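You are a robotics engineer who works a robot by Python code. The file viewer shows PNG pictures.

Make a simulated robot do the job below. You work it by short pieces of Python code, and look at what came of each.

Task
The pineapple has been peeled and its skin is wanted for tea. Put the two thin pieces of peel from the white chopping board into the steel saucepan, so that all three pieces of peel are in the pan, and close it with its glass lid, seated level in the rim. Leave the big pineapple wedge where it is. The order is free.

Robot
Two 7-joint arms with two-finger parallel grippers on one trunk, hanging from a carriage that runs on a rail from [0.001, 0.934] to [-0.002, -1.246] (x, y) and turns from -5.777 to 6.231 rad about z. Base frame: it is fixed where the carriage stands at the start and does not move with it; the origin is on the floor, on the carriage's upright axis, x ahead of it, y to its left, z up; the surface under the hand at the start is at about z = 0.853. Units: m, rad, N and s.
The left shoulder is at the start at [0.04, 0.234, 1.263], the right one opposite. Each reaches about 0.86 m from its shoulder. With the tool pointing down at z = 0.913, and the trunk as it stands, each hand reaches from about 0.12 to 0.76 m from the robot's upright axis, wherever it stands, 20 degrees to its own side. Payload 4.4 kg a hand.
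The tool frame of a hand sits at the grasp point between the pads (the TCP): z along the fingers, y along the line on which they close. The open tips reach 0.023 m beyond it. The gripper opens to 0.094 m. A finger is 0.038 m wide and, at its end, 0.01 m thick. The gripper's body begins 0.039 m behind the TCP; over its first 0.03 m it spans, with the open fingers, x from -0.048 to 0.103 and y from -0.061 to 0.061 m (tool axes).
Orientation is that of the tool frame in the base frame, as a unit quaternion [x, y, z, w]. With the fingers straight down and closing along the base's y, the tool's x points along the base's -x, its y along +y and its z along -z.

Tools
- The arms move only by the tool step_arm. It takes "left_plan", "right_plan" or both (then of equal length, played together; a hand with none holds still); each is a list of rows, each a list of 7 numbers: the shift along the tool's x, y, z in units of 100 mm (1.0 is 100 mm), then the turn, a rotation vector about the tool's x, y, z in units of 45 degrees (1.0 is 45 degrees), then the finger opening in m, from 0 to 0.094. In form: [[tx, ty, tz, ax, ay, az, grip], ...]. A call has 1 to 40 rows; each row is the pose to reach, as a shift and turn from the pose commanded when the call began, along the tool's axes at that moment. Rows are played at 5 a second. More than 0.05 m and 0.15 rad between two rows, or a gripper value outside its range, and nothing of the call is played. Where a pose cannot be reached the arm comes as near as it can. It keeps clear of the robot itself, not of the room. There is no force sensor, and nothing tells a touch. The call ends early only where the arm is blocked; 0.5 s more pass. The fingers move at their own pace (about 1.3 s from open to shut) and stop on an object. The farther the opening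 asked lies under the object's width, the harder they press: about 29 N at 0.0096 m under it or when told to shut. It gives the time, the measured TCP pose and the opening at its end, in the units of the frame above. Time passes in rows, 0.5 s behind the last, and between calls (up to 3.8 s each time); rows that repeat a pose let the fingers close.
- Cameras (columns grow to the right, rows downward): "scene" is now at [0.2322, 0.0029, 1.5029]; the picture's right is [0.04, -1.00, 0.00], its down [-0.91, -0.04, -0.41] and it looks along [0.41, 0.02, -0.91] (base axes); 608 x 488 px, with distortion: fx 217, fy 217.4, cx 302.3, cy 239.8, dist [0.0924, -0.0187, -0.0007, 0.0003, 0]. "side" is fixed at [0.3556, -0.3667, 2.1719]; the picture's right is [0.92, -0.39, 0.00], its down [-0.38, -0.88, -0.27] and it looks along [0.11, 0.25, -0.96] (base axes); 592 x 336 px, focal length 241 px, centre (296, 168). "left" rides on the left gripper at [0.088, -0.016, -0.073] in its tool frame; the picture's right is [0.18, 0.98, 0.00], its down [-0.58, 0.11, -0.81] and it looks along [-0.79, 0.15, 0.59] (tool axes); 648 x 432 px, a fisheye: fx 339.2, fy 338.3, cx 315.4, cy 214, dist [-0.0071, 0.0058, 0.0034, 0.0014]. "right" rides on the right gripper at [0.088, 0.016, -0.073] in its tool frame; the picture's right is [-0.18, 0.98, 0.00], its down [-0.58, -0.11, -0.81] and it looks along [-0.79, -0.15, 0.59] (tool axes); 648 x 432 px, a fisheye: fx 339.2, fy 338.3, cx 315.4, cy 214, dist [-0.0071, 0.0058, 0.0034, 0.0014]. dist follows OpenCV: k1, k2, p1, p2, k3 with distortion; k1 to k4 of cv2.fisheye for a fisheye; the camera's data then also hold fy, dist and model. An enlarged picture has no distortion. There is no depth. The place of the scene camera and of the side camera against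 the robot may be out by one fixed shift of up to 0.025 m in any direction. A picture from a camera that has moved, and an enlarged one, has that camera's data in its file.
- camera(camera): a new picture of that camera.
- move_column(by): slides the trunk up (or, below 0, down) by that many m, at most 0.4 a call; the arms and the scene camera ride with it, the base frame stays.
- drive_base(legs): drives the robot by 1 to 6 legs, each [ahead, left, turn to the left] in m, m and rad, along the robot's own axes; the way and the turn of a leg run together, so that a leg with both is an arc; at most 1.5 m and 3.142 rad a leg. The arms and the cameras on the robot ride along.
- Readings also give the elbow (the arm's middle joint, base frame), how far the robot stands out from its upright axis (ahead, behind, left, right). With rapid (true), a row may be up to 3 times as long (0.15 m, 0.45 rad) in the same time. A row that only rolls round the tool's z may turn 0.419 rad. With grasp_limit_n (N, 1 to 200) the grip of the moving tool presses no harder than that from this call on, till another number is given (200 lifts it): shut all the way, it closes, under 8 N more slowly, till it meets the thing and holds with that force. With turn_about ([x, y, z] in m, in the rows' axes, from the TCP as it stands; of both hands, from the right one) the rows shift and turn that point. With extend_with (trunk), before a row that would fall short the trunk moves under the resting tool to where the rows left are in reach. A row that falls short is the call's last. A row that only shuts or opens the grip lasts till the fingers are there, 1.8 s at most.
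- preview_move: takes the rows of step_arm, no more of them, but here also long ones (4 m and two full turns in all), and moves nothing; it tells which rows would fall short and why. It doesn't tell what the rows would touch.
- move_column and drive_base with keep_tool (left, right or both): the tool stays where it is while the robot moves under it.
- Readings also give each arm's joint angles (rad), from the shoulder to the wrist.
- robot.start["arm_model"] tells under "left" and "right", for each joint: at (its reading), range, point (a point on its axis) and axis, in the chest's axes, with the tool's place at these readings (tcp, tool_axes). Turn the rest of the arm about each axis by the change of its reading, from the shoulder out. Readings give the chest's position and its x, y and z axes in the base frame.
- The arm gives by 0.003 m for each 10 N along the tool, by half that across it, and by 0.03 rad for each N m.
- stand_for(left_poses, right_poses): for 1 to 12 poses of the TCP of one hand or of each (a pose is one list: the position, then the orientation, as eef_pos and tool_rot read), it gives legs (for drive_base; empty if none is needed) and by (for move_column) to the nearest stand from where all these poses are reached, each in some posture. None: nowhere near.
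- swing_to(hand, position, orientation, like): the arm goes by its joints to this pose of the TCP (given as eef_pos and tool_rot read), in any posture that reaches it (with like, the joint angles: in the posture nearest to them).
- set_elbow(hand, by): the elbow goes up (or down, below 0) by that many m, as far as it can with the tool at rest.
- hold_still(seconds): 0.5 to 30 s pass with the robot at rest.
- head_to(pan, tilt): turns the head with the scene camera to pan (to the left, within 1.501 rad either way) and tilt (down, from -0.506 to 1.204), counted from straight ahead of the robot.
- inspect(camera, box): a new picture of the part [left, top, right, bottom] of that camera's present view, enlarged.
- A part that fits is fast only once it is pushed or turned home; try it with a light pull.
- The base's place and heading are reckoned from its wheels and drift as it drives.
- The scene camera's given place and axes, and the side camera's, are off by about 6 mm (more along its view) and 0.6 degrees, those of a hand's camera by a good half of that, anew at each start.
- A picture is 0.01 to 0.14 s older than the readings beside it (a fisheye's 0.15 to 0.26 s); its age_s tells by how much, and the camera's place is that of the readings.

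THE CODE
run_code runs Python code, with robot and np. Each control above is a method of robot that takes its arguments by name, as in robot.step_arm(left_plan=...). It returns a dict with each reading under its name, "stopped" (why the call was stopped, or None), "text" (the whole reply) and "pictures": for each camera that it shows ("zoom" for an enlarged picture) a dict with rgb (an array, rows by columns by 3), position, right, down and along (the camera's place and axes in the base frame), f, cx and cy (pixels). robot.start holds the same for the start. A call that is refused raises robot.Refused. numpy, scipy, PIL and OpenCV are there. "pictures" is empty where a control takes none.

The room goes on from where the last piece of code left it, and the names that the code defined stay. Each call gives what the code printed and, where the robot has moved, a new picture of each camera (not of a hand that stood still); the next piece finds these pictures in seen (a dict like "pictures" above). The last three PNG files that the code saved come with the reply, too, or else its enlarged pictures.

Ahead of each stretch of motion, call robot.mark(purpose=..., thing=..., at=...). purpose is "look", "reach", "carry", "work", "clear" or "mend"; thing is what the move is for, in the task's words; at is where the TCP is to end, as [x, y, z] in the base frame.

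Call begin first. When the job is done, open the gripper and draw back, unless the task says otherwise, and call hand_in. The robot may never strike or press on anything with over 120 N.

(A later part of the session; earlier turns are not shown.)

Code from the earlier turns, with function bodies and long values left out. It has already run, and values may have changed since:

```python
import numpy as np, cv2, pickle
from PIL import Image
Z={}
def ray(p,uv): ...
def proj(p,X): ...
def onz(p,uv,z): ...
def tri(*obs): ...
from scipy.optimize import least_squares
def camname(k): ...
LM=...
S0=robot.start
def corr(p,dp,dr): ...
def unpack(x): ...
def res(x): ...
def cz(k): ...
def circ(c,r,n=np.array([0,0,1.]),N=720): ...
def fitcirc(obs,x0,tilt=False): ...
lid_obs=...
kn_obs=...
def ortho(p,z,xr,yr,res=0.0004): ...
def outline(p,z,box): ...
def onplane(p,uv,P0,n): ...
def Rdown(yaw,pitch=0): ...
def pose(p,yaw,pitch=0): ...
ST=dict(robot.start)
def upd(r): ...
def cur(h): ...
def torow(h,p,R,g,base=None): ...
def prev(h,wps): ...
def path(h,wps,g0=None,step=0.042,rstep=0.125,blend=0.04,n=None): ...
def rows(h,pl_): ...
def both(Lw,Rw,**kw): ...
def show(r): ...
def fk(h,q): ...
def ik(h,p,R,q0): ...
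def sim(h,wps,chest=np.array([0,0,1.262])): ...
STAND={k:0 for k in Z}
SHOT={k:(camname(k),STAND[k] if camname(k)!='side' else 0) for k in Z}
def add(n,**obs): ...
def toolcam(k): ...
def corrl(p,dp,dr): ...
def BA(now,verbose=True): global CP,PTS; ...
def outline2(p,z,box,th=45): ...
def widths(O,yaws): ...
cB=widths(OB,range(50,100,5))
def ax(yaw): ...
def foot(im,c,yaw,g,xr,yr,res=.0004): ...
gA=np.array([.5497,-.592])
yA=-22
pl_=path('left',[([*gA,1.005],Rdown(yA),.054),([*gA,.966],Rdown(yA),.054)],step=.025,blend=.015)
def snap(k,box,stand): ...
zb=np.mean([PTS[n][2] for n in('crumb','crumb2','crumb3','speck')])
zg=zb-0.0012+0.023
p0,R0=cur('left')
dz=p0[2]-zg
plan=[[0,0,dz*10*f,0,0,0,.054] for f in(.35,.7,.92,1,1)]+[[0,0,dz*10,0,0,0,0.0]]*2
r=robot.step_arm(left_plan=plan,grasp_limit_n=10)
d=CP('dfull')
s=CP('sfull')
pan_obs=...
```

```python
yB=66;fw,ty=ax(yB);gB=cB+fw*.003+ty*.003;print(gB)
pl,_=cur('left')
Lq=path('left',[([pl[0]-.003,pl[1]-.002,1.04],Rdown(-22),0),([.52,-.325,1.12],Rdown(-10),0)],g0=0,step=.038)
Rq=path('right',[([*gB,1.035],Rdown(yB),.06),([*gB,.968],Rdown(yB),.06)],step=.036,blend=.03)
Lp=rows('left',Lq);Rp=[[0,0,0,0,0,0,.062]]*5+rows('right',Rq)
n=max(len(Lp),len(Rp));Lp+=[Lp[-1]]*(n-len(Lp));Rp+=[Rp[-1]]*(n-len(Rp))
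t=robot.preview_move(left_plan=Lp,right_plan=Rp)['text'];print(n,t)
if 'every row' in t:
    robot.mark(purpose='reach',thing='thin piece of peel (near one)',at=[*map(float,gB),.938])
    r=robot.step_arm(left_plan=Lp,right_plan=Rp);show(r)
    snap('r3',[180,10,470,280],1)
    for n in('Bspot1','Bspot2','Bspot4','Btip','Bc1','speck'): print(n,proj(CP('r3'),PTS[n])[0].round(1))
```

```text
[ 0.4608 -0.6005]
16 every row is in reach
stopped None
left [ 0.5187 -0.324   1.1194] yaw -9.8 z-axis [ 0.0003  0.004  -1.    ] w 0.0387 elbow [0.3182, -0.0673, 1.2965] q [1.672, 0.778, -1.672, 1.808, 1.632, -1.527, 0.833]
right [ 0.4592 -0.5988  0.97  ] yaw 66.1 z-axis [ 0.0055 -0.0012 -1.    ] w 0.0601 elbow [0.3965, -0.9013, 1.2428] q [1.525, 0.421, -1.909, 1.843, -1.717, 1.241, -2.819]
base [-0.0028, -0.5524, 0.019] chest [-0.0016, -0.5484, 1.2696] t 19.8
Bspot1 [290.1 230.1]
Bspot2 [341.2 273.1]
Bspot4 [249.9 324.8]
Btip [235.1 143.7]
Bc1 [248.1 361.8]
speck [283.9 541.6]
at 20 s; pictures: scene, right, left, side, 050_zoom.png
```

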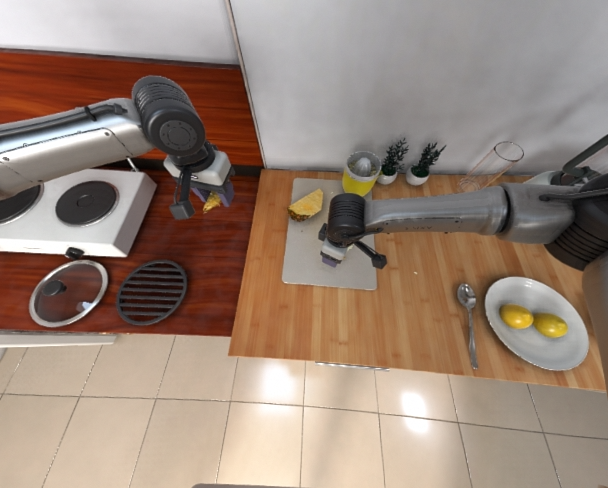

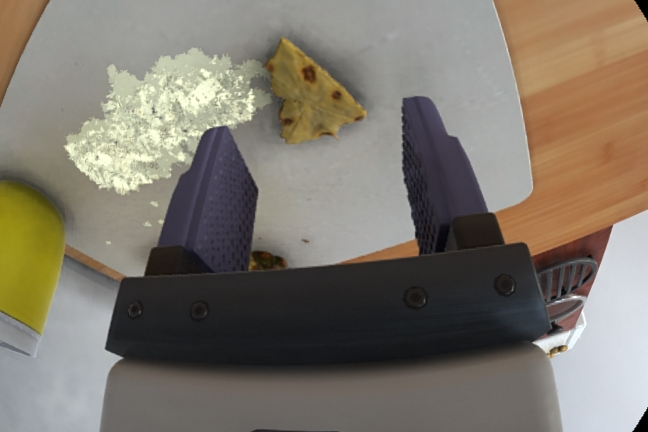

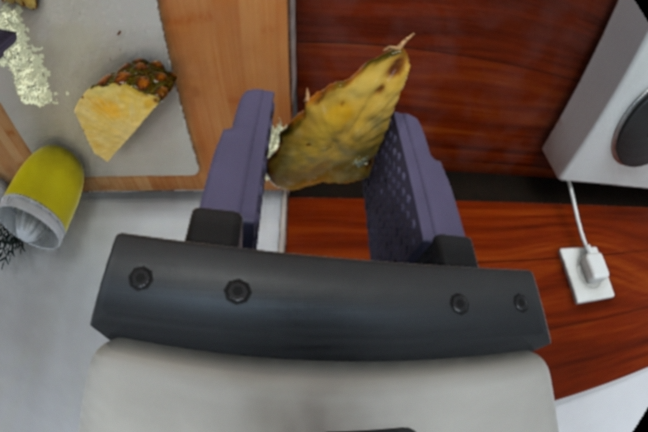

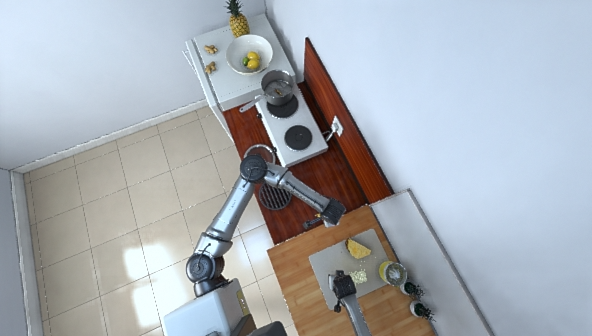

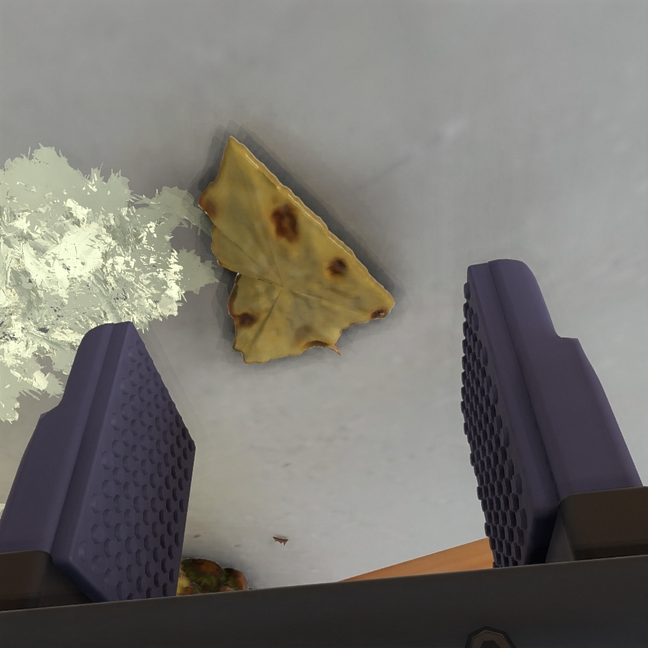

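```python
snap('l4',[230,90,330,200],1)
add('Bspot1',r3=(285,223));add('Bspot2',r3=(338,267));add('Bspot4',r3=(246,320));add('Btip',r3=(231,136));add('speck',r3=(280,540))
BA(1,False);print({n:PTS[n] for n in('crumb','speck','Bspot1','Bspot2','Bspot4','Btip')})
OB=outline2(CP('r3'),0.919,(190,125,405,370),35);cB=widths(OB,range(55,100,5))
xr,yr=(.41,.53),(-.66,-.54)
im=ortho(CP('r3'),.917,xr,yr,.0002);p,_=cur('right');foot(im,p[:2],66,.06,xr,yr,.0002);Image.fromarray(im).save('ortho.png')
Image.fromarray(Z['l4']['rgb']).save('l4.png')
```

```text
cost 21.390042134892212 shift [ 0.0108  0.0145 -0.0034] stands [0] [ 0.0004  0.     -0.0026]
scene [-0.      0.0001  0.0025  0.0009 -0.0043  0.0023]
side [-0.0006 -0.0011 -0.0016  0.0016 -0.0033  0.0044]
left [-0.0036  0.0028  0.005  -0.0006 -0.     -0.0034]
right [-0.0016  0.001   0.0018 -0.0023 -0.0038  0.0015]
{'crumb': array([ 0.5929, -0.5994,  0.9136]), 'speck': array([ 0.5361, -0.5064,  0.9138]), 'Bspot1': array([ 0.4543, -0.6168,  0.9199]), 'Bspot2': array([ 0.4507, -0.6017,  0.92  ]), 'Bspot4': array([ 0.4775, -0.6011,  0.9187]), 'Btip': array([ 0.4534, -0.636 ,  0.9175])}
centroid [ 0.4623 -0.6048]
55 w 43.3 mid 3.5 contacts along 7.1 -17.7
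60 w 41.0 mid 4.0 contacts along 9.2 -19.2
65 w 41.0 mid 3.2 contacts along 9.6 17.7
70 w 41.6 mid 2.0 contacts along 11.6 16.1
75 w 41.8 mid 0.8 contacts along 13.6 14.4
80 w 41.7 mid -0.5 contacts along 15.4 12.6
85 w 41.7 mid -1.9 contacts along 15.2 15.9
90 w 41.6 mid -3.2 contacts along 16.8 13.8
95 w 41.2 mid -4.5 contacts along 18.3 11.7
at 24 s; pictures: ortho.png, l4.png
```

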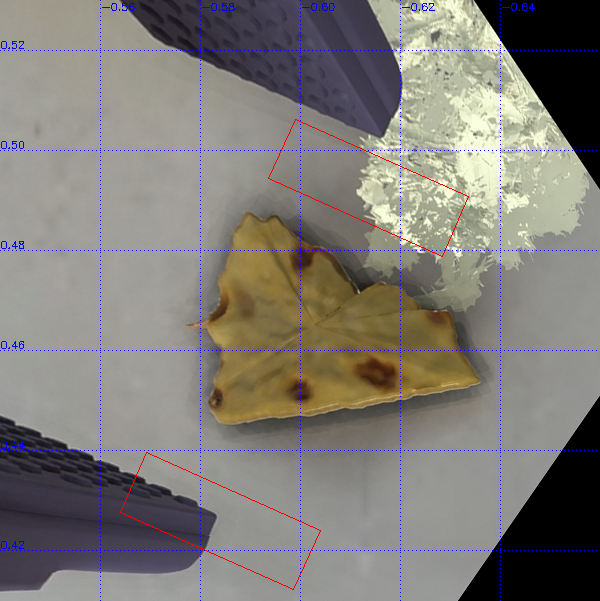

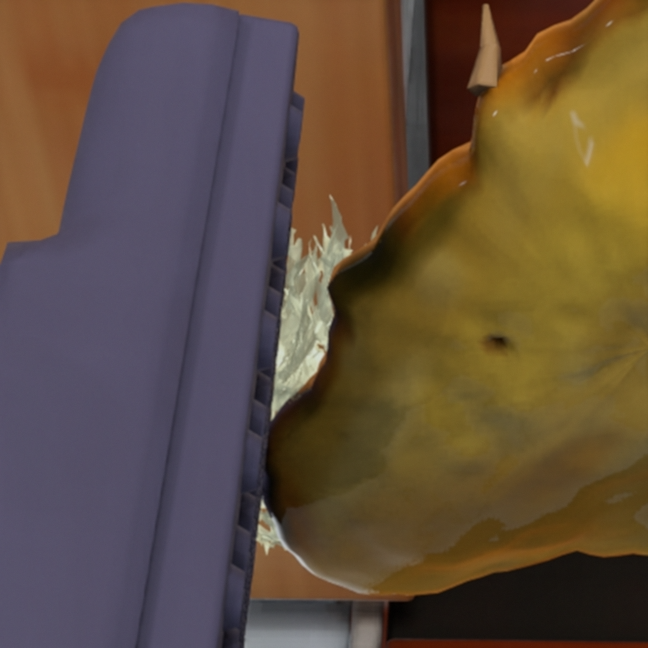

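```python
snap('r4',[40,30,290,230],1)
xr,yr=(.46,.62),(-.68,-.57)
ims=[ortho(CP(k),.9145,xr,yr,.00025) for k in('l2','r_board','r4')]
Image.fromarray(np.hstack(ims)).save('ortho.png')
Image.fromarray(Z['r4']['rgb']).save('r4.png')
snap('s4',[185,170,245,230],1)
Image.fromarray(Z['s4']['rgb']).save('s4.png')
```

```text
at 29 s; pictures: ortho.png, r4.png, s4.png
```

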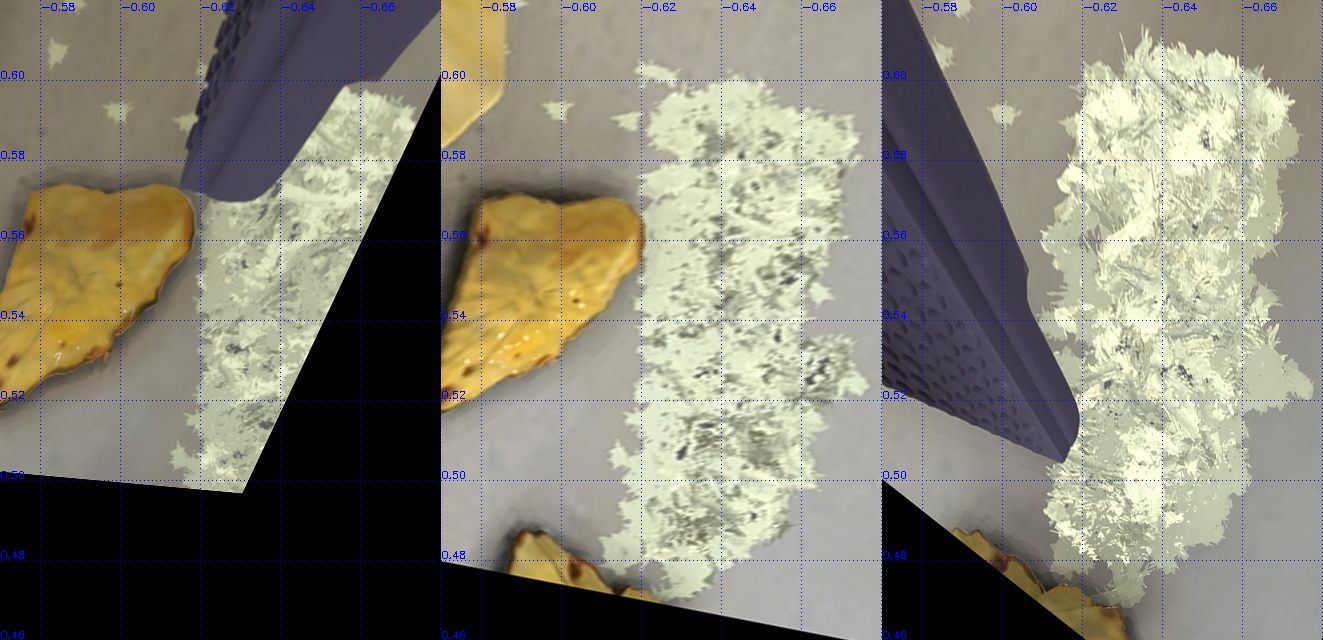

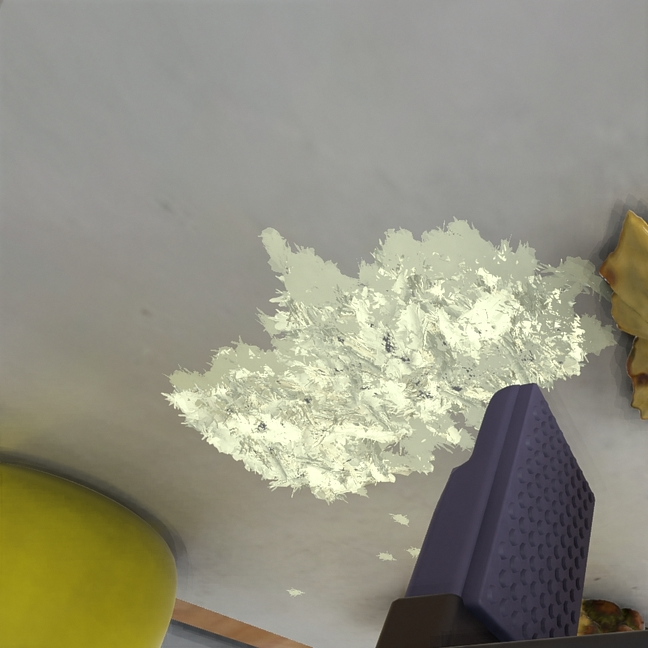

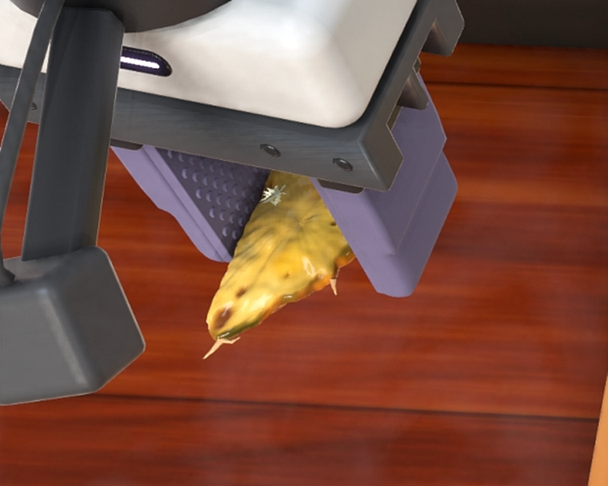

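```python
yB=71;fw,ty=ax(yB);gB=cB+fw*.020+ty*.0015;print(gB)
R=Rdown(yB);p0,R0=cur('right');p0=p0.copy();p0[2]=.969
seq=[(p0[:2]+(gB-p0[:2])*.55,.964,Rdown(69),.056),(gB,.956,R,.055),(gB,.946,R,.055),(gB,.939,R,.055),(gB,.936,R,.055),(gB,.936,R,.055),(gB,.936,R,0),(gB,.936,R,0)]
plan=[torow('right',[*xy,z],Rr,g,(p0,R0)) for xy,z,Rr,g in seq]
t=robot.preview_move(right_plan=plan)['text'];print(t)
if 'every row' in t:
    robot.mark(purpose='reach',thing='thin piece of peel (near one)',at=[*map(float,gB),.937])
    r=robot.step_arm(right_plan=plan,grasp_limit_n=10);show(r)
```

```text
[ 0.4674 -0.5854]
every row is in reach
stopped None
left [ 0.5187 -0.324   1.1191] yaw -9.8 z-axis [ 0.0003  0.004  -1.    ] w 0.0387 elbow [0.3182, -0.0673, 1.2965] q [1.67, 0.78, -1.672, 1.808, 1.63, -1.525, 0.834]
right [ 0.4707 -0.5847  0.9371] yaw 70.9 z-axis [-0.0012  0.0016 -1.    ] w 0.0401 elbow [0.4047, -0.8841, 1.2203] q [1.468, 0.367, -1.929, 1.744, -1.74, 1.203, -2.932]
base [-0.0028, -0.5524, 0.019] chest [-0.0014, -0.5485, 1.2696] t 36.2
at 36 s; pictures: scene, right, side
```

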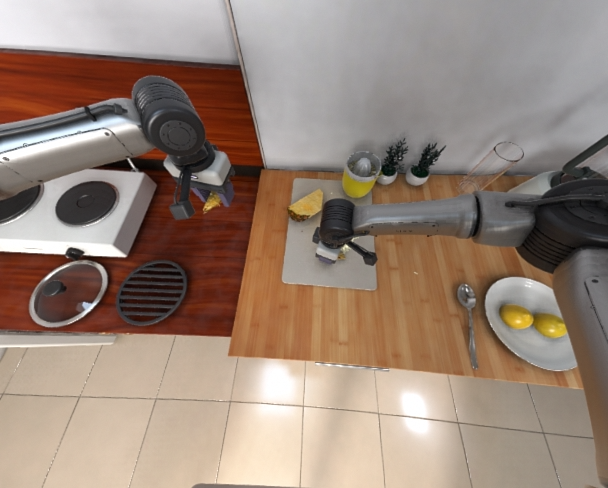

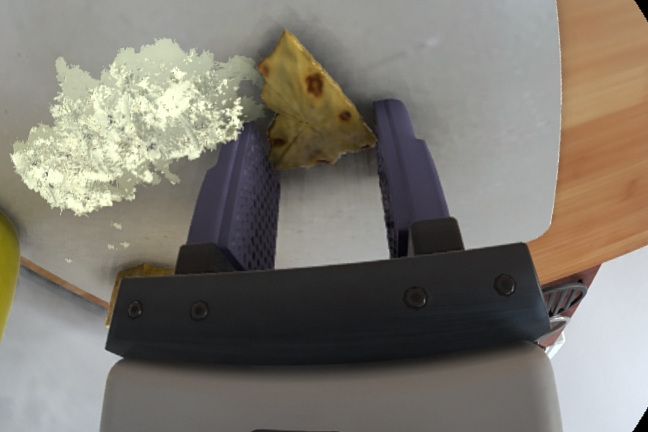

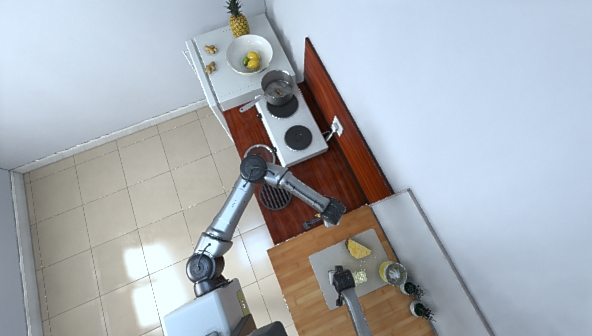

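```python
pr,_=cur('right')
Rq=path('right',[([pr[0],pr[1],1.01],Rdown(68),0),([.575,-.562,1.11],Rdown(40),0)],g0=0,step=.034,blend=.035)
plan=rows('right',Rq)
t=robot.preview_move(right_plan=plan)['text'];print(len(plan),t)
if 'every row' in t:
    robot.mark(purpose='carry',thing='the two thin pieces of peel',at=[.585,.425,1.11])
    r=robot.step_arm(right_plan=plan);show(r)
    if r['stopped'] is None and ST['right_width']>.034 and ST['left_width']>.034:
        r=robot.drive_base(legs=[[0,.985,0]]);show(r)
```

```text
9 every row is in reach
stopped None
left [ 0.5183 -0.324   1.1189] yaw -9.8 z-axis [ 0.0003  0.004  -1.    ] w 0.0387 elbow [0.3182, -0.0673, 1.2965] q [1.669, 0.78, -1.674, 1.808, 1.628, -1.524, 0.834]
right [ 0.5739 -0.5638  1.1075] yaw 40.0 z-axis [-0.0096  0.0029 -1.    ] w 0.0398 elbow [0.4091, -0.8453, 1.3104] q [1.688, 0.271, -1.752, 1.412, -1.426, 1.442, -2.698]
base [-0.0028, -0.5524, 0.019] chest [-0.0009, -0.549, 1.2704] t 42.6
stopped None
left [0.5179 0.7083 1.1186] yaw -9.5 z-axis [ 0.0022  0.0018 -1.    ] w 0.0387 elbow [0.3181, 0.9657, 1.2954] q [1.669, 0.78, -1.674, 1.808, 1.628, -1.524, 0.834]
right [0.576  0.4691 1.1076] yaw 40.3 z-axis [-0.007   0.0017 -1.    ] w 0.0398 elbow [0.4139, 0.1867, 1.3066] q [1.688, 0.271, -1.752, 1.412, -1.426, 1.442, -2.7]
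base [0.0024, 0.4804, 0.025] chest [0.0006, 0.4812, 1.2706] t 48.1
at 48 s; pictures: scene, right, left, side
```

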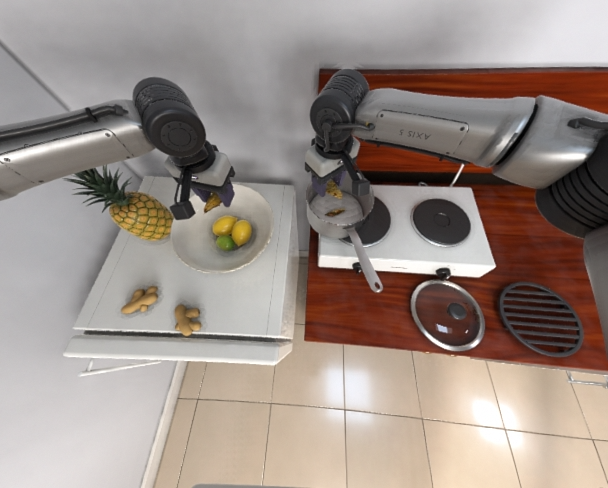

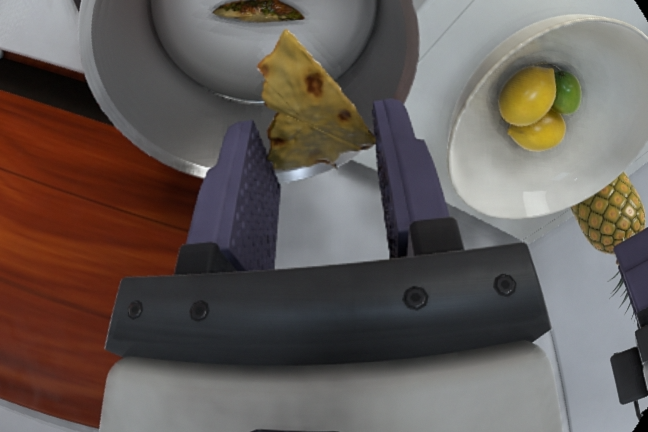

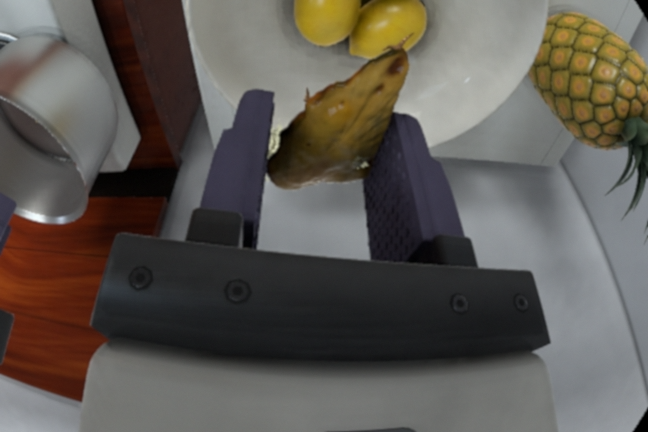

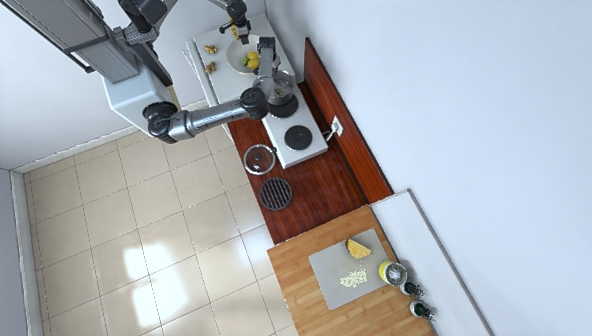

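```python
snap('s5pan',[295,165,405,300],2)
snap('s5lid',[400,260,505,360],2)
snap('r5',[60,0,440,210],2)
```

```text
at 52 s; pictures: 062_zoom.png, 063_zoom.png, 064_zoom.png
```

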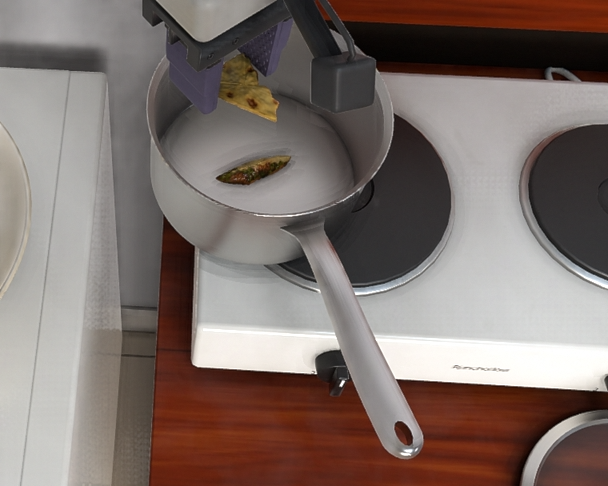

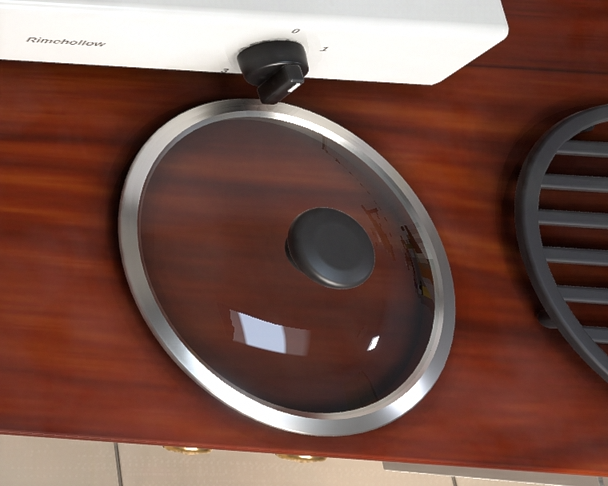

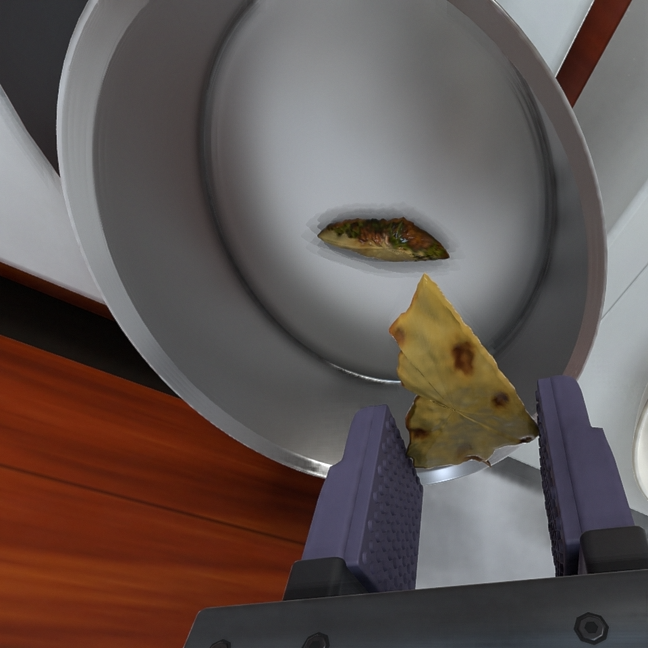

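```python
snap('l5',[0,20,170,240],2)
snap('s5hob',[400,170,510,290],2)
snap('s5knob',[430,285,485,335],2)
R5=seen['right'];Z['r5full']=R5;STAND['r5full']=2;SHOT['r5full']=SHOT['r5']
```

```text
at 54 s; pictures: 065_zoom.png, 066_zoom.png, 067_zoom.png
```

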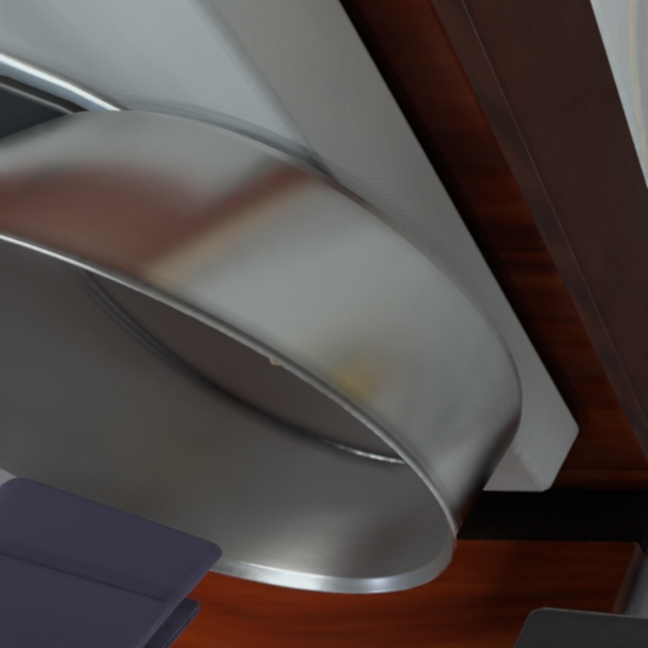

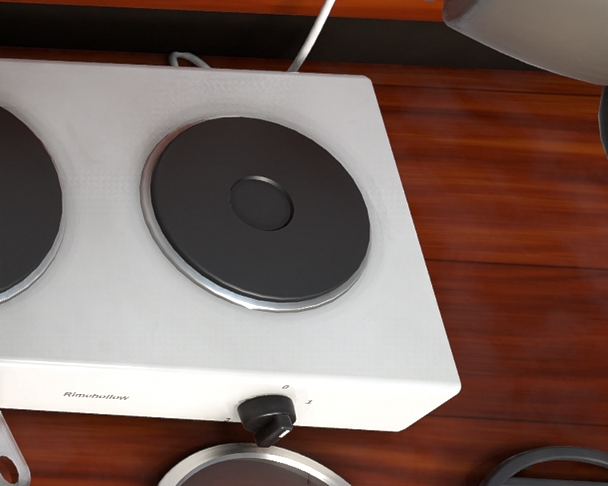

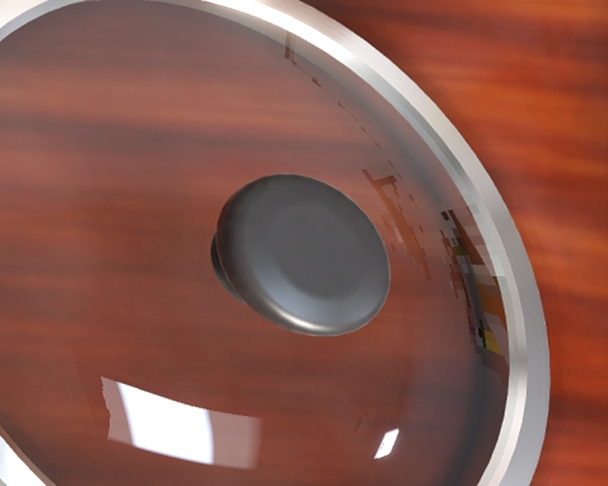

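```python
add('inpan',s5pan=(216,180),r5=(449,258),d2pan=(283,148))
add('inpan2',s5pan=(291,157),r5=(318,236),d2pan=(322,184))
add('hole',s5pan=(403,433),d2pan=(112,255))
add('plateC',s5hob=(262,203))
add('hobFR',s5hob=(369,77))
add('loop',s5hob=(176,55))
add('knob',s5lid=(332.5,248))
add('zero',s_lid=(285.5,25),s5lid=(295.5,31.5))
add('one',s_lid=(334,42),s5lid=(324,49))
add('hobFL',l5=(549,490),d2pan=(387,113))
BA(2,False)
for n in('inpan','inpan2','hole','plateC','hobFR','loop','knob','zero','hobFL'): print(n,PTS[n],{k:round(float(np.linalg.norm(proj(CP(k),PTS[n])[0]-uv)),1) for k,uv in LM[n].items()})
PAN={'s_pan':pan_obs[0][1],'l_pan':pan_obs[1][1],'d2pan':pan_obs[2][1],
's5pan':[(147,105),(152,75),(155,150),(185,190),(230,212),(280,218),(330,208),(370,180),(391,140),(392,100)],
'r5':[(88,0),(64,70),(56,140),(68,220),(105,305),(165,380),(240,441),(310,474),(450,481),(520,448),(585,360),(605,290),(603,220),(583,130),(545,60),(498,0)],
'l5':[(230,576),(300,588),(370,593),(420,585),(450,562),(457,535),(440,490),(400,443),(330,388),(250,337),(150,286),(60,252)]}
x,f=fitcirc([(CP(k),v) for k,v in PAN.items()],[.59,.43,1.03,.089]);print(x,f);PANC=x
print(fitcirc([(CP(k),v) for k,v in PAN.items()],[.59,.43,1.03,.089],True)[0])
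print('now only',fitcirc([(CP(k),PAN[k]) for k in('s5pan','r5','l5')],[.59,.43,1.03,.089]))
LID={'s_lid':lid_obs[0][1],'d_lid':lid_obs[1][1],'s5lid':[(118,225),(130,165),(170,117),(235,98),(310,109),(380,153),(432,220),(455,300),(445,365),(400,418),(330,436),(250,419),(180,365),(133,295)]}
x,f=fitcirc([(CP(k),v) for k,v in LID.items()],[.34,.12,.86,.09]);print(x,f);LIDC=x
print(fitcirc([(CP(k),v) for k,v in LID.items()],[.34,.12,.86,.09],True))
KN={'s_lid':kn_obs[0][1],'d_lid':kn_obs[1][1],'s5knob':[(217,235),(240,188),(285,174),(345,193),(383,240),(389,285),(365,323),(325,336),(270,322),(230,280)]}
x,f=fitcirc([(CP(k),v) for k,v in KN.items()],[.34,.12,.91,.02]);print(x,f);KNC=x
```

```text
cost 22.12619893734019 shift [ 0.0108  0.0145 -0.0033] stands [0, 1] [ 0.0005 -0.0014  0.0016  0.0001 -0.0013  0.0039]
scene [ 0.      0.0002  0.0025  0.0009 -0.0044  0.0026]
side [-0.0005 -0.0012 -0.0017  0.0016 -0.0033  0.0049]
left [-0.0036  0.0028  0.005  -0.0004  0.     -0.0035]
right [-0.0015  0.001   0.0018 -0.0022 -0.004   0.0015]
inpan [0.5795 0.4621 0.9439] {'s_pan': 0.4, 'd_pan': 0.5, 'l_pan': 0.1, 's5pan': 0.9, 'r5': 0.3, 'd2pan': 0.3}
inpan2 [0.602  0.4009 0.9468] {'d_pan': 0.6, 'l_pan': 0.6, 's5pan': 0.6, 'r5': 0.6, 'd2pan': 0.5}
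hole [0.3571 0.3549 1.0362] {'s_pan': 0.2, 'd_pan': 0.9, 's5pan': 0.3, 'd2pan': 0.1}
plateC [0.583  0.1289 0.9392] {'s_hob': 0.4, 'd_plug': 0.6, 's5hob': 0.1}
hobFR [0.7097 0.016  0.9254] {'s_plug': 1.0, 'l_plug': 1.2, 'r_plug': 2.4, 'd_plug': 3.1, 's5hob': 0.6}
loop [0.7812 0.1192 0.8546] {'s_plug': 0.5, 'l_plug': 0.6, 'r_plug': 0.2, 'd_plug': 1.2, 's5hob': 0.8}
knob [0.3385 0.124  0.9079] {'s_lid': 0.1, 'd_lid': 0.1, 's5lid': 0.1}
zero [0.4512 0.1291 0.9225] {'s_lid': 0.2, 's5lid': 0.2}
hobFL [0.7118 0.4718 0.9225] {'l5': 0.2, 'd2pan': 0.3}
[0.5889 0.4317 1.029  0.0894] [-0.4 -0.7 -2.8 -2.1 -0.4 -1.2 -1.5 -0.4  1.6  1.   0.   0.2 -0.3 -0.3
 -0.2 -0.2 -0.5 -1.  -0.5 -1.2 -0.8 -1.1 -0.8  0.5  0.3  0.4  0.9  3.4
  0.3 -0.2 -0.5  1.1  1.1  1.2 -1.8 -1.  -1.1  0.6  0.6 -1.3 -0.9 -2.
 -1.4  0.3 -0.2  1.6  0.2 -1.1 -1.  -1.  -0.6  1.2  1.3  0.9  1.4  1.9
  1.9  0.5  0.4  0.6  0.4  0.2 -1.2 -0.2 -0.4  0.7  0.6  0.9  1.6 -0.4
 -0.1 -0.3 -1.  -0.4  0.8  1.5  0.9  1.1  0.9 -0.5]
[0.5889 0.4317 1.0291 0.0895 0.002  0.0075]
now only (array([0.5892, 0.4313, 1.0287, 0.0899]), array([-1.3,  0.3, -0.2,  1.5, -0.1, -1.4, -1.5, -1.7, -1.4,  0.3,  0.6,
        0.2,  0.7,  1.1,  1.2, -0.2, -0.2,  0.2,  0.5,  0.3, -1. , -0. ,
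       -0.3,  0.7,  0.5,  0.7,  1.3, -0.7, -0.4, -0.6, -1.3, -0.7,  0.5,
        1.2,  0.7,  0.8,  0.6, -0.7]))
[0.3394 0.1234 0.8631 0.0906] [ 0.1  2.   1.3 -1.4 -1.7 -1.9 -0.9  1.1  1.8 -0.3 -0.8 -1.  -0.5 -0.6
 -0.3  1.1 -0.4  1.6  0.5 -1.   0.1  0.2  0.5 -0.8  0.3  0.2  0.2  0.2
  0.5  0.4 -0.2  0.6 -0.7 -0. ]
(array([ 0.3393,  0.1234,  0.8632,  0.0907, -0.0019, -0.0037]), array([ 0.1,  1.9,  1.2, -1.5, -1.7, -1.9, -0.9,  1. ,  1.8, -0.4, -0.8,
       -1. , -0.5, -0.7, -0.5,  1. , -0.4,  1.5,  0.4, -1.1,  0.3,  0.4,
        0.5, -0.8,  0.3,  0.2,  0.3,  0.4,  0.6,  0.5, -0.2,  0.6, -0.6,
        0.1]))
[0.3388 0.1241 0.9072 0.0211] [-0.5 -0.3 -0.5 -0.5  0.1 -0.2 -0.3  0.1  0.8 -0.4 -0.6  0.7  1.   0.5
 -0.6 -0.7  0.5  0.8]
at 54 s; pictures: none, as the robot has not moved
```

```python
tgt=np.array([.5805,.4245,.987])
Rq=path('right',[([tgt[0],tgt[1],1.075],Rdown(42),0),(tgt,Rdown(42),0)],g0=0,step=.03,blend=.02)
plan=rows('right',Rq);plan+=[plan[-1]];plan+=[plan[-1][:6]+[.058]]
t=robot.preview_move(right_plan=plan)['text'];print(len(plan),t)
for p,R,g in Rq: print(p)
if 'every row' in t:
    robot.mark(purpose='carry',thing='thin piece of peel (near one) into the saucepan',at=tgt.tolist())
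    r=robot.step_arm(right_plan=plan);show(r)
```

```text
9 every row is in reach
[0.5766 0.4633 1.1034]
[0.5783 0.446  1.0907]
[0.5801 0.428  1.0713]
[0.5805 0.4245 1.0444]
[0.5805 0.4245 1.0157]
[0.5805 0.4245 0.9942]
[0.5805 0.4245 0.987 ]
stopped None
left [0.519  0.7097 1.1186] yaw -9.5 z-axis [ 0.0022  0.0018 -1.    ] w 0.0387 elbow [0.3181, 0.9657, 1.2954] q [1.669, 0.78, -1.674, 1.808, 1.628, -1.524, 0.834]
right [0.5792 0.4225 0.9877] yaw 42.1 z-axis [ 0.0011  0.0026 -1.    ] w 0.0582 elbow [0.4098, 0.1583, 1.241] q [1.513, 0.349, -1.833, 1.419, -1.583, 1.281, -2.773]
base [0.0024, 0.4807, 0.025] chest [0.0021, 0.4824, 1.2712] t 59.9
at 60 s; pictures: scene, right, side
```

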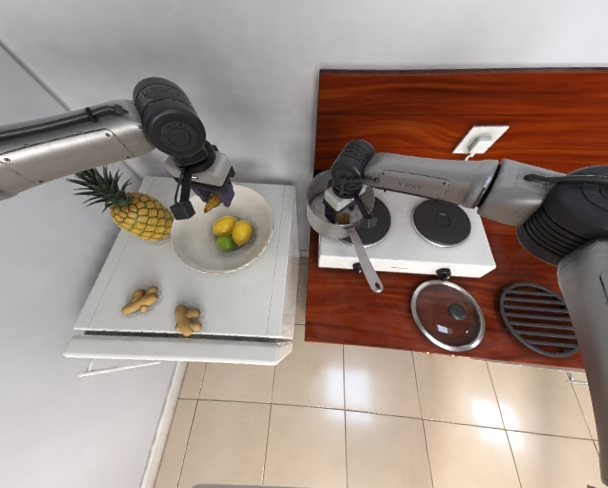

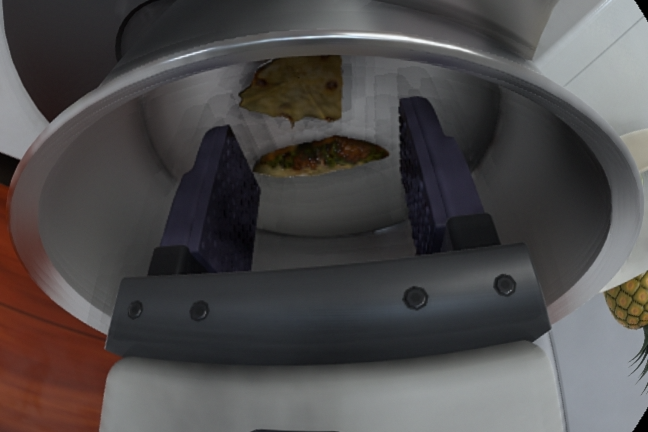

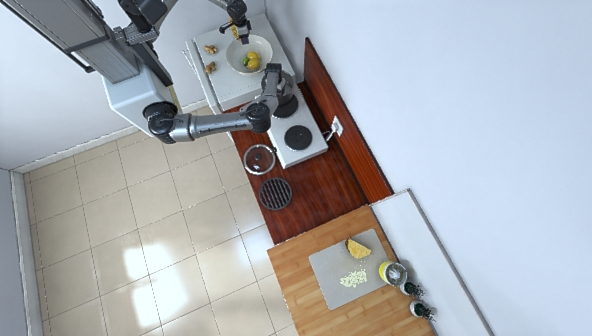

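```python
pr,_=cur('right');yL=12
Rq=path('right',[([pr[0],pr[1],1.105],Rdown(42),.058),([.45,.255,1.10],Rdown(25),.064),([.3388,.124,1.02],Rdown(yL),.07),([.3388,.124,.972],Rdown(yL),.07)],step=.04,blend=.035)
tl=np.array([.606,.4345,.994])
Lq=path('left',[([.600,.45,1.105],Rdown(-8),0),([tl[0],tl[1],1.07],Rdown(-8),0),(tl,Rdown(-8),0)],g0=0,step=.036,blend=.025)
Rp=rows('right',Rq);Lp=[[0,0,0,0,0,0,0]]*5+rows('left',Lq);Lp+=[Lp[-1]];Lp+=[Lp[-1][:6]+[.058]]
n=max(len(Lp),len(Rp));Lp+=[Lp[-1]]*(n-len(Lp));Rp+=[Rp[-1]]*(n-len(Rp))
for i in range(n):
    a=Rq[min(i,len(Rq)-1)][0];b=Lq[min(max(i-5,0),len(Lq)-1)][0];print(i,a,b,round(np.linalg.norm(a-b),2))
t=robot.preview_move(left_plan=Lp,right_plan=Rp)['text'];print(n,t)
print('hob knob tip',tri((CP('s_lid'),(289,97)),(CP('s5lid'),(268,102))),tri((CP('s_lid'),(286,78)),(CP('s5lid'),(296,88))))
```

```text
0 [0.5792 0.4225 0.9971] [0.5216 0.7013 1.1182] 0.31
1 [0.5792 0.4225 1.0255] [0.5216 0.7013 1.1182] 0.3
2 [0.5792 0.4225 1.0632] [0.5216 0.7013 1.1182] 0.29
3 [0.5748 0.4167 1.0935] [0.5216 0.7013 1.1182] 0.29
4 [0.5586 0.3957 1.1041] [0.5216 0.7013 1.1182] 0.31
5 [0.5355 0.3659 1.1033] [0.5216 0.7013 1.1182] 0.34
6 [0.5125 0.336  1.1024] [0.5295 0.6761 1.1168] 0.34
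7 [0.4894 0.3061 1.1015] [0.5399 0.6426 1.1151] 0.34
8 [0.4664 0.2763 1.1004] [0.5504 0.609  1.1133] 0.34
9 [0.4437 0.2479 1.0936] [0.5609 0.5755 1.1116] 0.35
10 [0.4214 0.2213 1.0794] [0.5713 0.5419 1.1098] 0.36
11 [0.3993 0.1952 1.0635] [0.5818 0.5084 1.1081] 0.37
12 [0.3771 0.1691 1.0476] [0.5923 0.4748 1.1063] 0.38
13 [0.3553 0.1434 1.0313] [0.601  0.4479 1.0943] 0.4
14 [0.3416 0.1273 1.007 ] [0.6054 0.4361 1.064 ] 0.41
15 [0.3388 0.124  0.9814] [0.606  0.4345 1.0292] 0.41
16 [0.3388 0.124  0.972 ] [0.606  0.4345 1.0028] 0.41
17 [0.3388 0.124  0.972 ] [0.606  0.4345 0.994 ] 0.41
18 [0.3388 0.124  0.972 ] [0.606  0.4345 0.994 ] 0.41
19 [0.3388 0.124  0.972 ] [0.606  0.4345 0.994 ] 0.41
20 every row is in reach
hob knob tip (array([0.4204, 0.1294, 0.8857]), [0.0005, 0.0005]) (array([0.4231, 0.1276, 0.9108]), [0.0005, 0.0005])
at 64 s; pictures: scene, side
```

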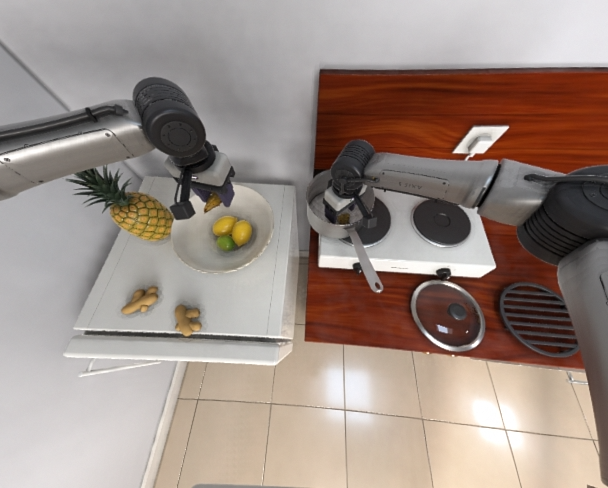

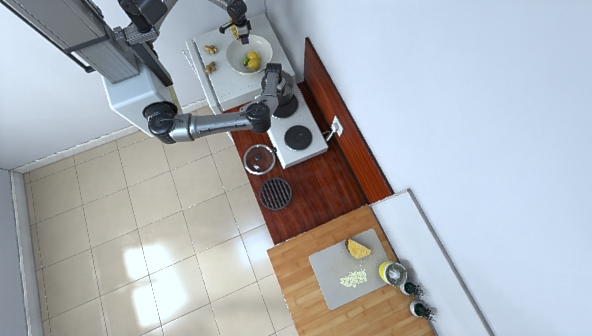

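```python
robot.mark(purpose='carry',thing='thin piece of peel (far one) into the saucepan',at=tl.tolist())
r=robot.step_arm(left_plan=Lp,right_plan=Rp);show(r)
snap('r6',[130,0,520,260],2)
Z['r6full']=robot.camera(camera='right')['pictures']['right'];STAND['r6full']=2;SHOT['r6full']=SHOT['r6']
Z['l6full']=robot.camera(camera='left')['pictures']['left'];STAND['l6full']=2;SHOT['l6full']=('left','t6')
```

```text
stopped None
left [0.6074 0.4351 0.9942] yaw -8.0 z-axis [-0.002   0.0001 -1.    ] w 0.0578 elbow [0.4065, 0.6853, 1.2205] q [1.433, -0.03, -1.712, 0.97, 1.532, -1.381, 0.85]
right [0.3395 0.1281 0.971 ] yaw 11.7 z-axis [-0.004  -0.0004 -1.    ] w 0.07 elbow [0.1566, -0.1093, 1.2502] q [1.466, 1.379, -1.96, 2.292, -1.922, 1.227, -2.344]
base [0.0024, 0.4807, 0.025] chest [0.0016, 0.4833, 1.2772] t 68.6
at 69 s; pictures: scene, right, left, side, 074_zoom.png
```

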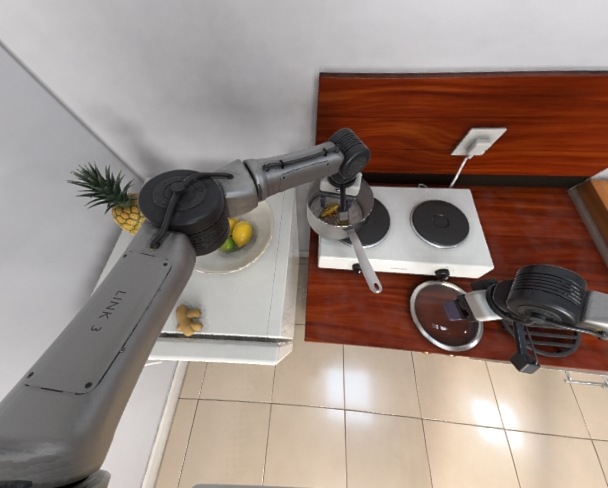

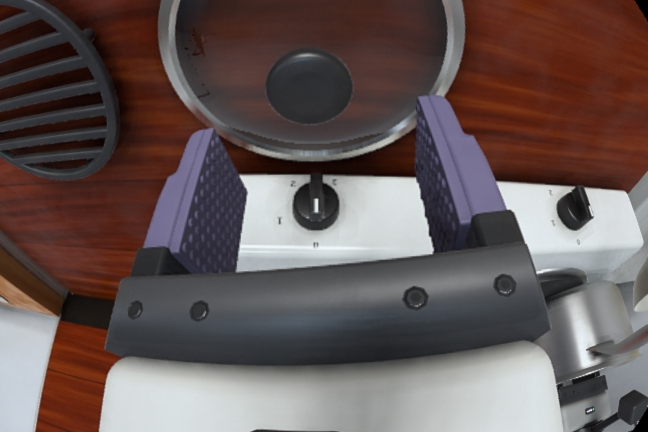

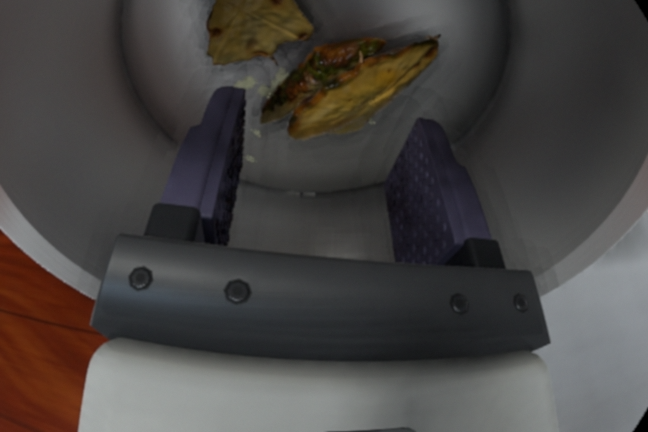

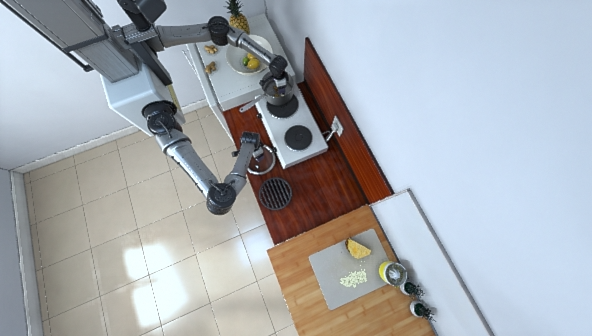

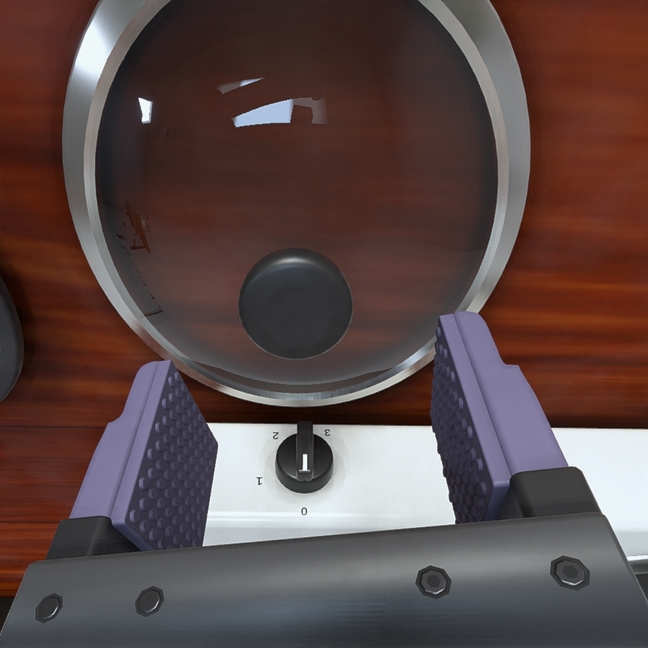

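```python
add('zero',r6=(304,511));add('one',r6=(259.5,481.5))
add('two',r6=(275.5,436),s_lid=(325,67))
add('three',r6=(327,433),s5lid=(225,71))
add('knob',r6=(296,305))
BA(2,False)
for n in('zero','one','two','three','knob'): print(n,PTS[n],{k:round(float(np.linalg.norm(proj(CP(k),PTS[n])[0]-uv)),1) for k,uv in LM[n].items()})
LID['r6']=[(97,0),(72,65),(62,145),(73,230),(105,300),(150,350),(220,392),(305,407),(380,393),(420,373),(490,297),(518,225),(530,140),(519,65),(490,0)]
KN['r6']=[(238.5,302),(253,266),(296,248),(338,266),(353,305),(337,343),(296,359),(255,342)]
x,f=fitcirc([(CP(k),v) for k,v in LID.items()],[.34,.12,.86,.09]);print(x,f[-15:]);LIDC=x
x,f=fitcirc([(CP(k),v) for k,v in KN.items()],[.34,.12,.91,.02]);print(x,f[-8:]);KNC=x
x,f=fitcirc([(CP(k),v) for k,v in PAN.items()],[.59,.43,1.03,.089]);print(x);PANC=x
# knob base seen from the side
p=CP('s5knob')
for z in(.88,.885,.89,.895): print(z,[round(float(np.linalg.norm(onz(p,uv,z)[:2]-KNC[:2])),4) for uv in[(214,240),(211,255),(217,276),(230,292),(243,302)]])
snap('r6pan',[520,250,648,432],2)
```

```text
cost 23.470796991213344 shift [ 0.0099  0.0145 -0.0031] stands [0, 1] [-0.0004 -0.002   0.0011 -0.0016 -0.002   0.0034]
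scene [-0.0002  0.0002  0.0027  0.0014 -0.0041  0.0036]
side [-0.0004 -0.001  -0.0019  0.0019 -0.0029  0.0057]
left [-0.0036  0.0028  0.0051 -0.0003 -0.0002 -0.0027]
right [-0.0014  0.0011  0.0019 -0.0014 -0.0048  0.0019]
zero [0.4503 0.1286 0.922 ] {'s_lid': 0.3, 's5lid': 0.2, 'r6': 0.2}
one [0.4473 0.1031 0.9043] {'s_lid': 0.6, 's5lid': 0.4, 'r6': 0.6}
two [0.441  0.1111 0.8757] {'r6': 0.3, 's_lid': 0.3}
three [0.4412 0.1425 0.8722] {'r6': 0.6, 's5lid': 0.6}
knob [0.3372 0.1235 0.9058] {'s_lid': 1.2, 'd_lid': 0.7, 's5lid': 1.4, 'r6': 1.5}
[0.3386 0.1232 0.863  0.0906] [-0.7 -1.1 -1.1 -0.   1.   0.5 -0.   0.   1.5  2.   0.1 -1.5 -0.9 -0.6
 -0.8]
[0.3378 0.1237 0.9065 0.0211] [-0.5 -0.1  0.3 -0.3 -1.1 -0.2  0.7  0.2]
[0.5886 0.4314 1.0287 0.0895]
0.88 [0.0093, 0.0088, 0.0086, 0.009, 0.01]
0.885 [0.0113, 0.0116, 0.0117, 0.0115, 0.0117]
0.89 [0.0137, 0.0145, 0.0147, 0.0142, 0.0139]
0.895 [0.0164, 0.0175, 0.0178, 0.0171, 0.0164]
at 69 s; pictures: 078_zoom.png
```

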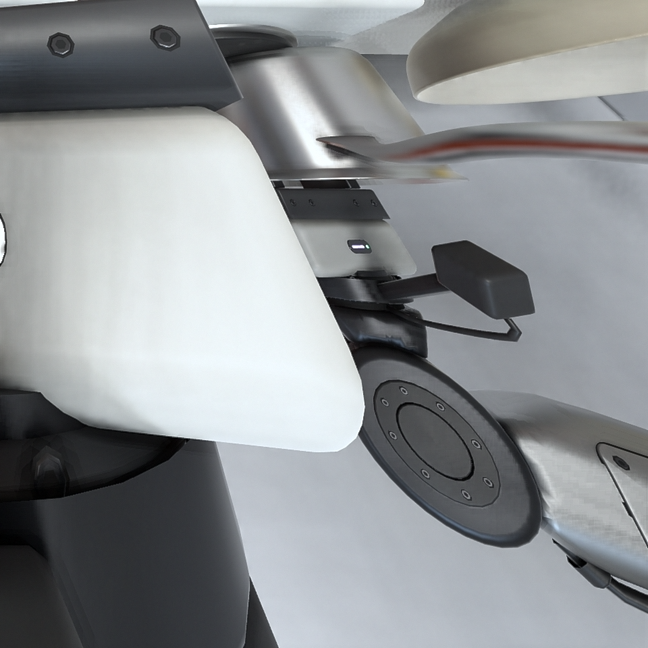

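```python
RC=np.array([-0.0014,0.0011,0.0019,-0.0014,-0.0048,0.0019])
def tcam(k): return corrl(toolcam(k),RC[:3],RC[3:])
kx,f=fitcirc([(tcam('r6'),KN['r6'])],[0,0,.0645,.0211]) if False else (None,None)
def fit_fixed_r(p,pts,rad,x0):
    def f(x): return [(np.linalg.norm(onz(p,uv,x[2])[:2]-x[:2])-rad)*1e3 for uv in pts]
    s=least_squares(f,x0);return s.x,s.fun.round(1)
kt,f=fit_fixed_r(tcam('r6'),KN['r6'],.0211,[0,0,.065]);lt,f2=fit_fixed_r(tcam('r6'),LID['r6'],.0906,[0,0,.108])
print('knob in tool',kt,'lid in tool',lt)
pr,Rr=cur('right');print('by readings',Rr.inv().apply(KNC[:3]-pr),Rr.inv().apply(LIDC[:3]-pr))
off=(kt[:2]+lt[:2]+Rr.inv().apply(KNC[:3]-pr)[:2])/3;dz=pr[2]-.9155;print(off,dz)
assert np.abs(off).max()<.008
Rp=[[off[0]*10*a,off[1]*10*a,dz*10*f,0,0,0,g] for a,f,g in[(.4,.12,.07),(.8,.36,.067),(1,.62,.064),(1,.84,.06),(1,.96,.06),(1,1,.06),(1,1,.06)]]
pl,_=cur('left')
Lq=path('left',[([pl[0],pl[1],1.11],Rdown(-8),.058),([.54,.69,1.125],Rdown(-14),.058)],step=.04,blend=.03)
Lp=rows('left',Lq);print(len(Lp))
Rp=[[0,0,0,0,0,0,.07]]*(len(Lp)-len(Rp))+Rp
Rp+=[Rp[-1][:6]+[0.]];Lp+=[Lp[-1]]
t=robot.preview_move(left_plan=Lp,right_plan=Rp)['text'];print(t)
if 'every row' in t:
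    robot.mark(purpose='reach',thing='glass lid',at=[.338,.1236,.9155])
    r=robot.step_arm(left_plan=Lp,right_plan=Rp,grasp_limit_n=28);show(r)
```

```text
knob in tool [ 0.0011 -0.0047  0.064 ] lid in tool [-0.0008 -0.0052  0.1069]
by readings [ 0.0023 -0.004   0.0645] [ 0.0014 -0.0047  0.108 ]
[ 0.0009 -0.0046] 0.055499999999999994
12
every row is in reach
stopped None
left [0.5378 0.6898 1.1225] yaw -13.9 z-axis [ 0.0002  0.002  -1.    ] w 0.0578 elbow [0.3322, 0.945, 1.2954] q [1.639, 0.712, -1.644, 1.733, 1.616, -1.536, 0.752]
right [0.3436 0.1261 0.9338] yaw 11.9 z-axis [-0.0039  0.0177 -0.9998] w 0.0001 elbow [0.1664, -0.1054, 1.2454] q [1.401, 1.34, -2.004, 2.225, -1.979, 1.124, -2.344]
base [0.0024, 0.4807, 0.025] chest [0.0025, 0.4823, 1.2766] t 73.7
at 74 s; pictures: scene, right, left, side
```

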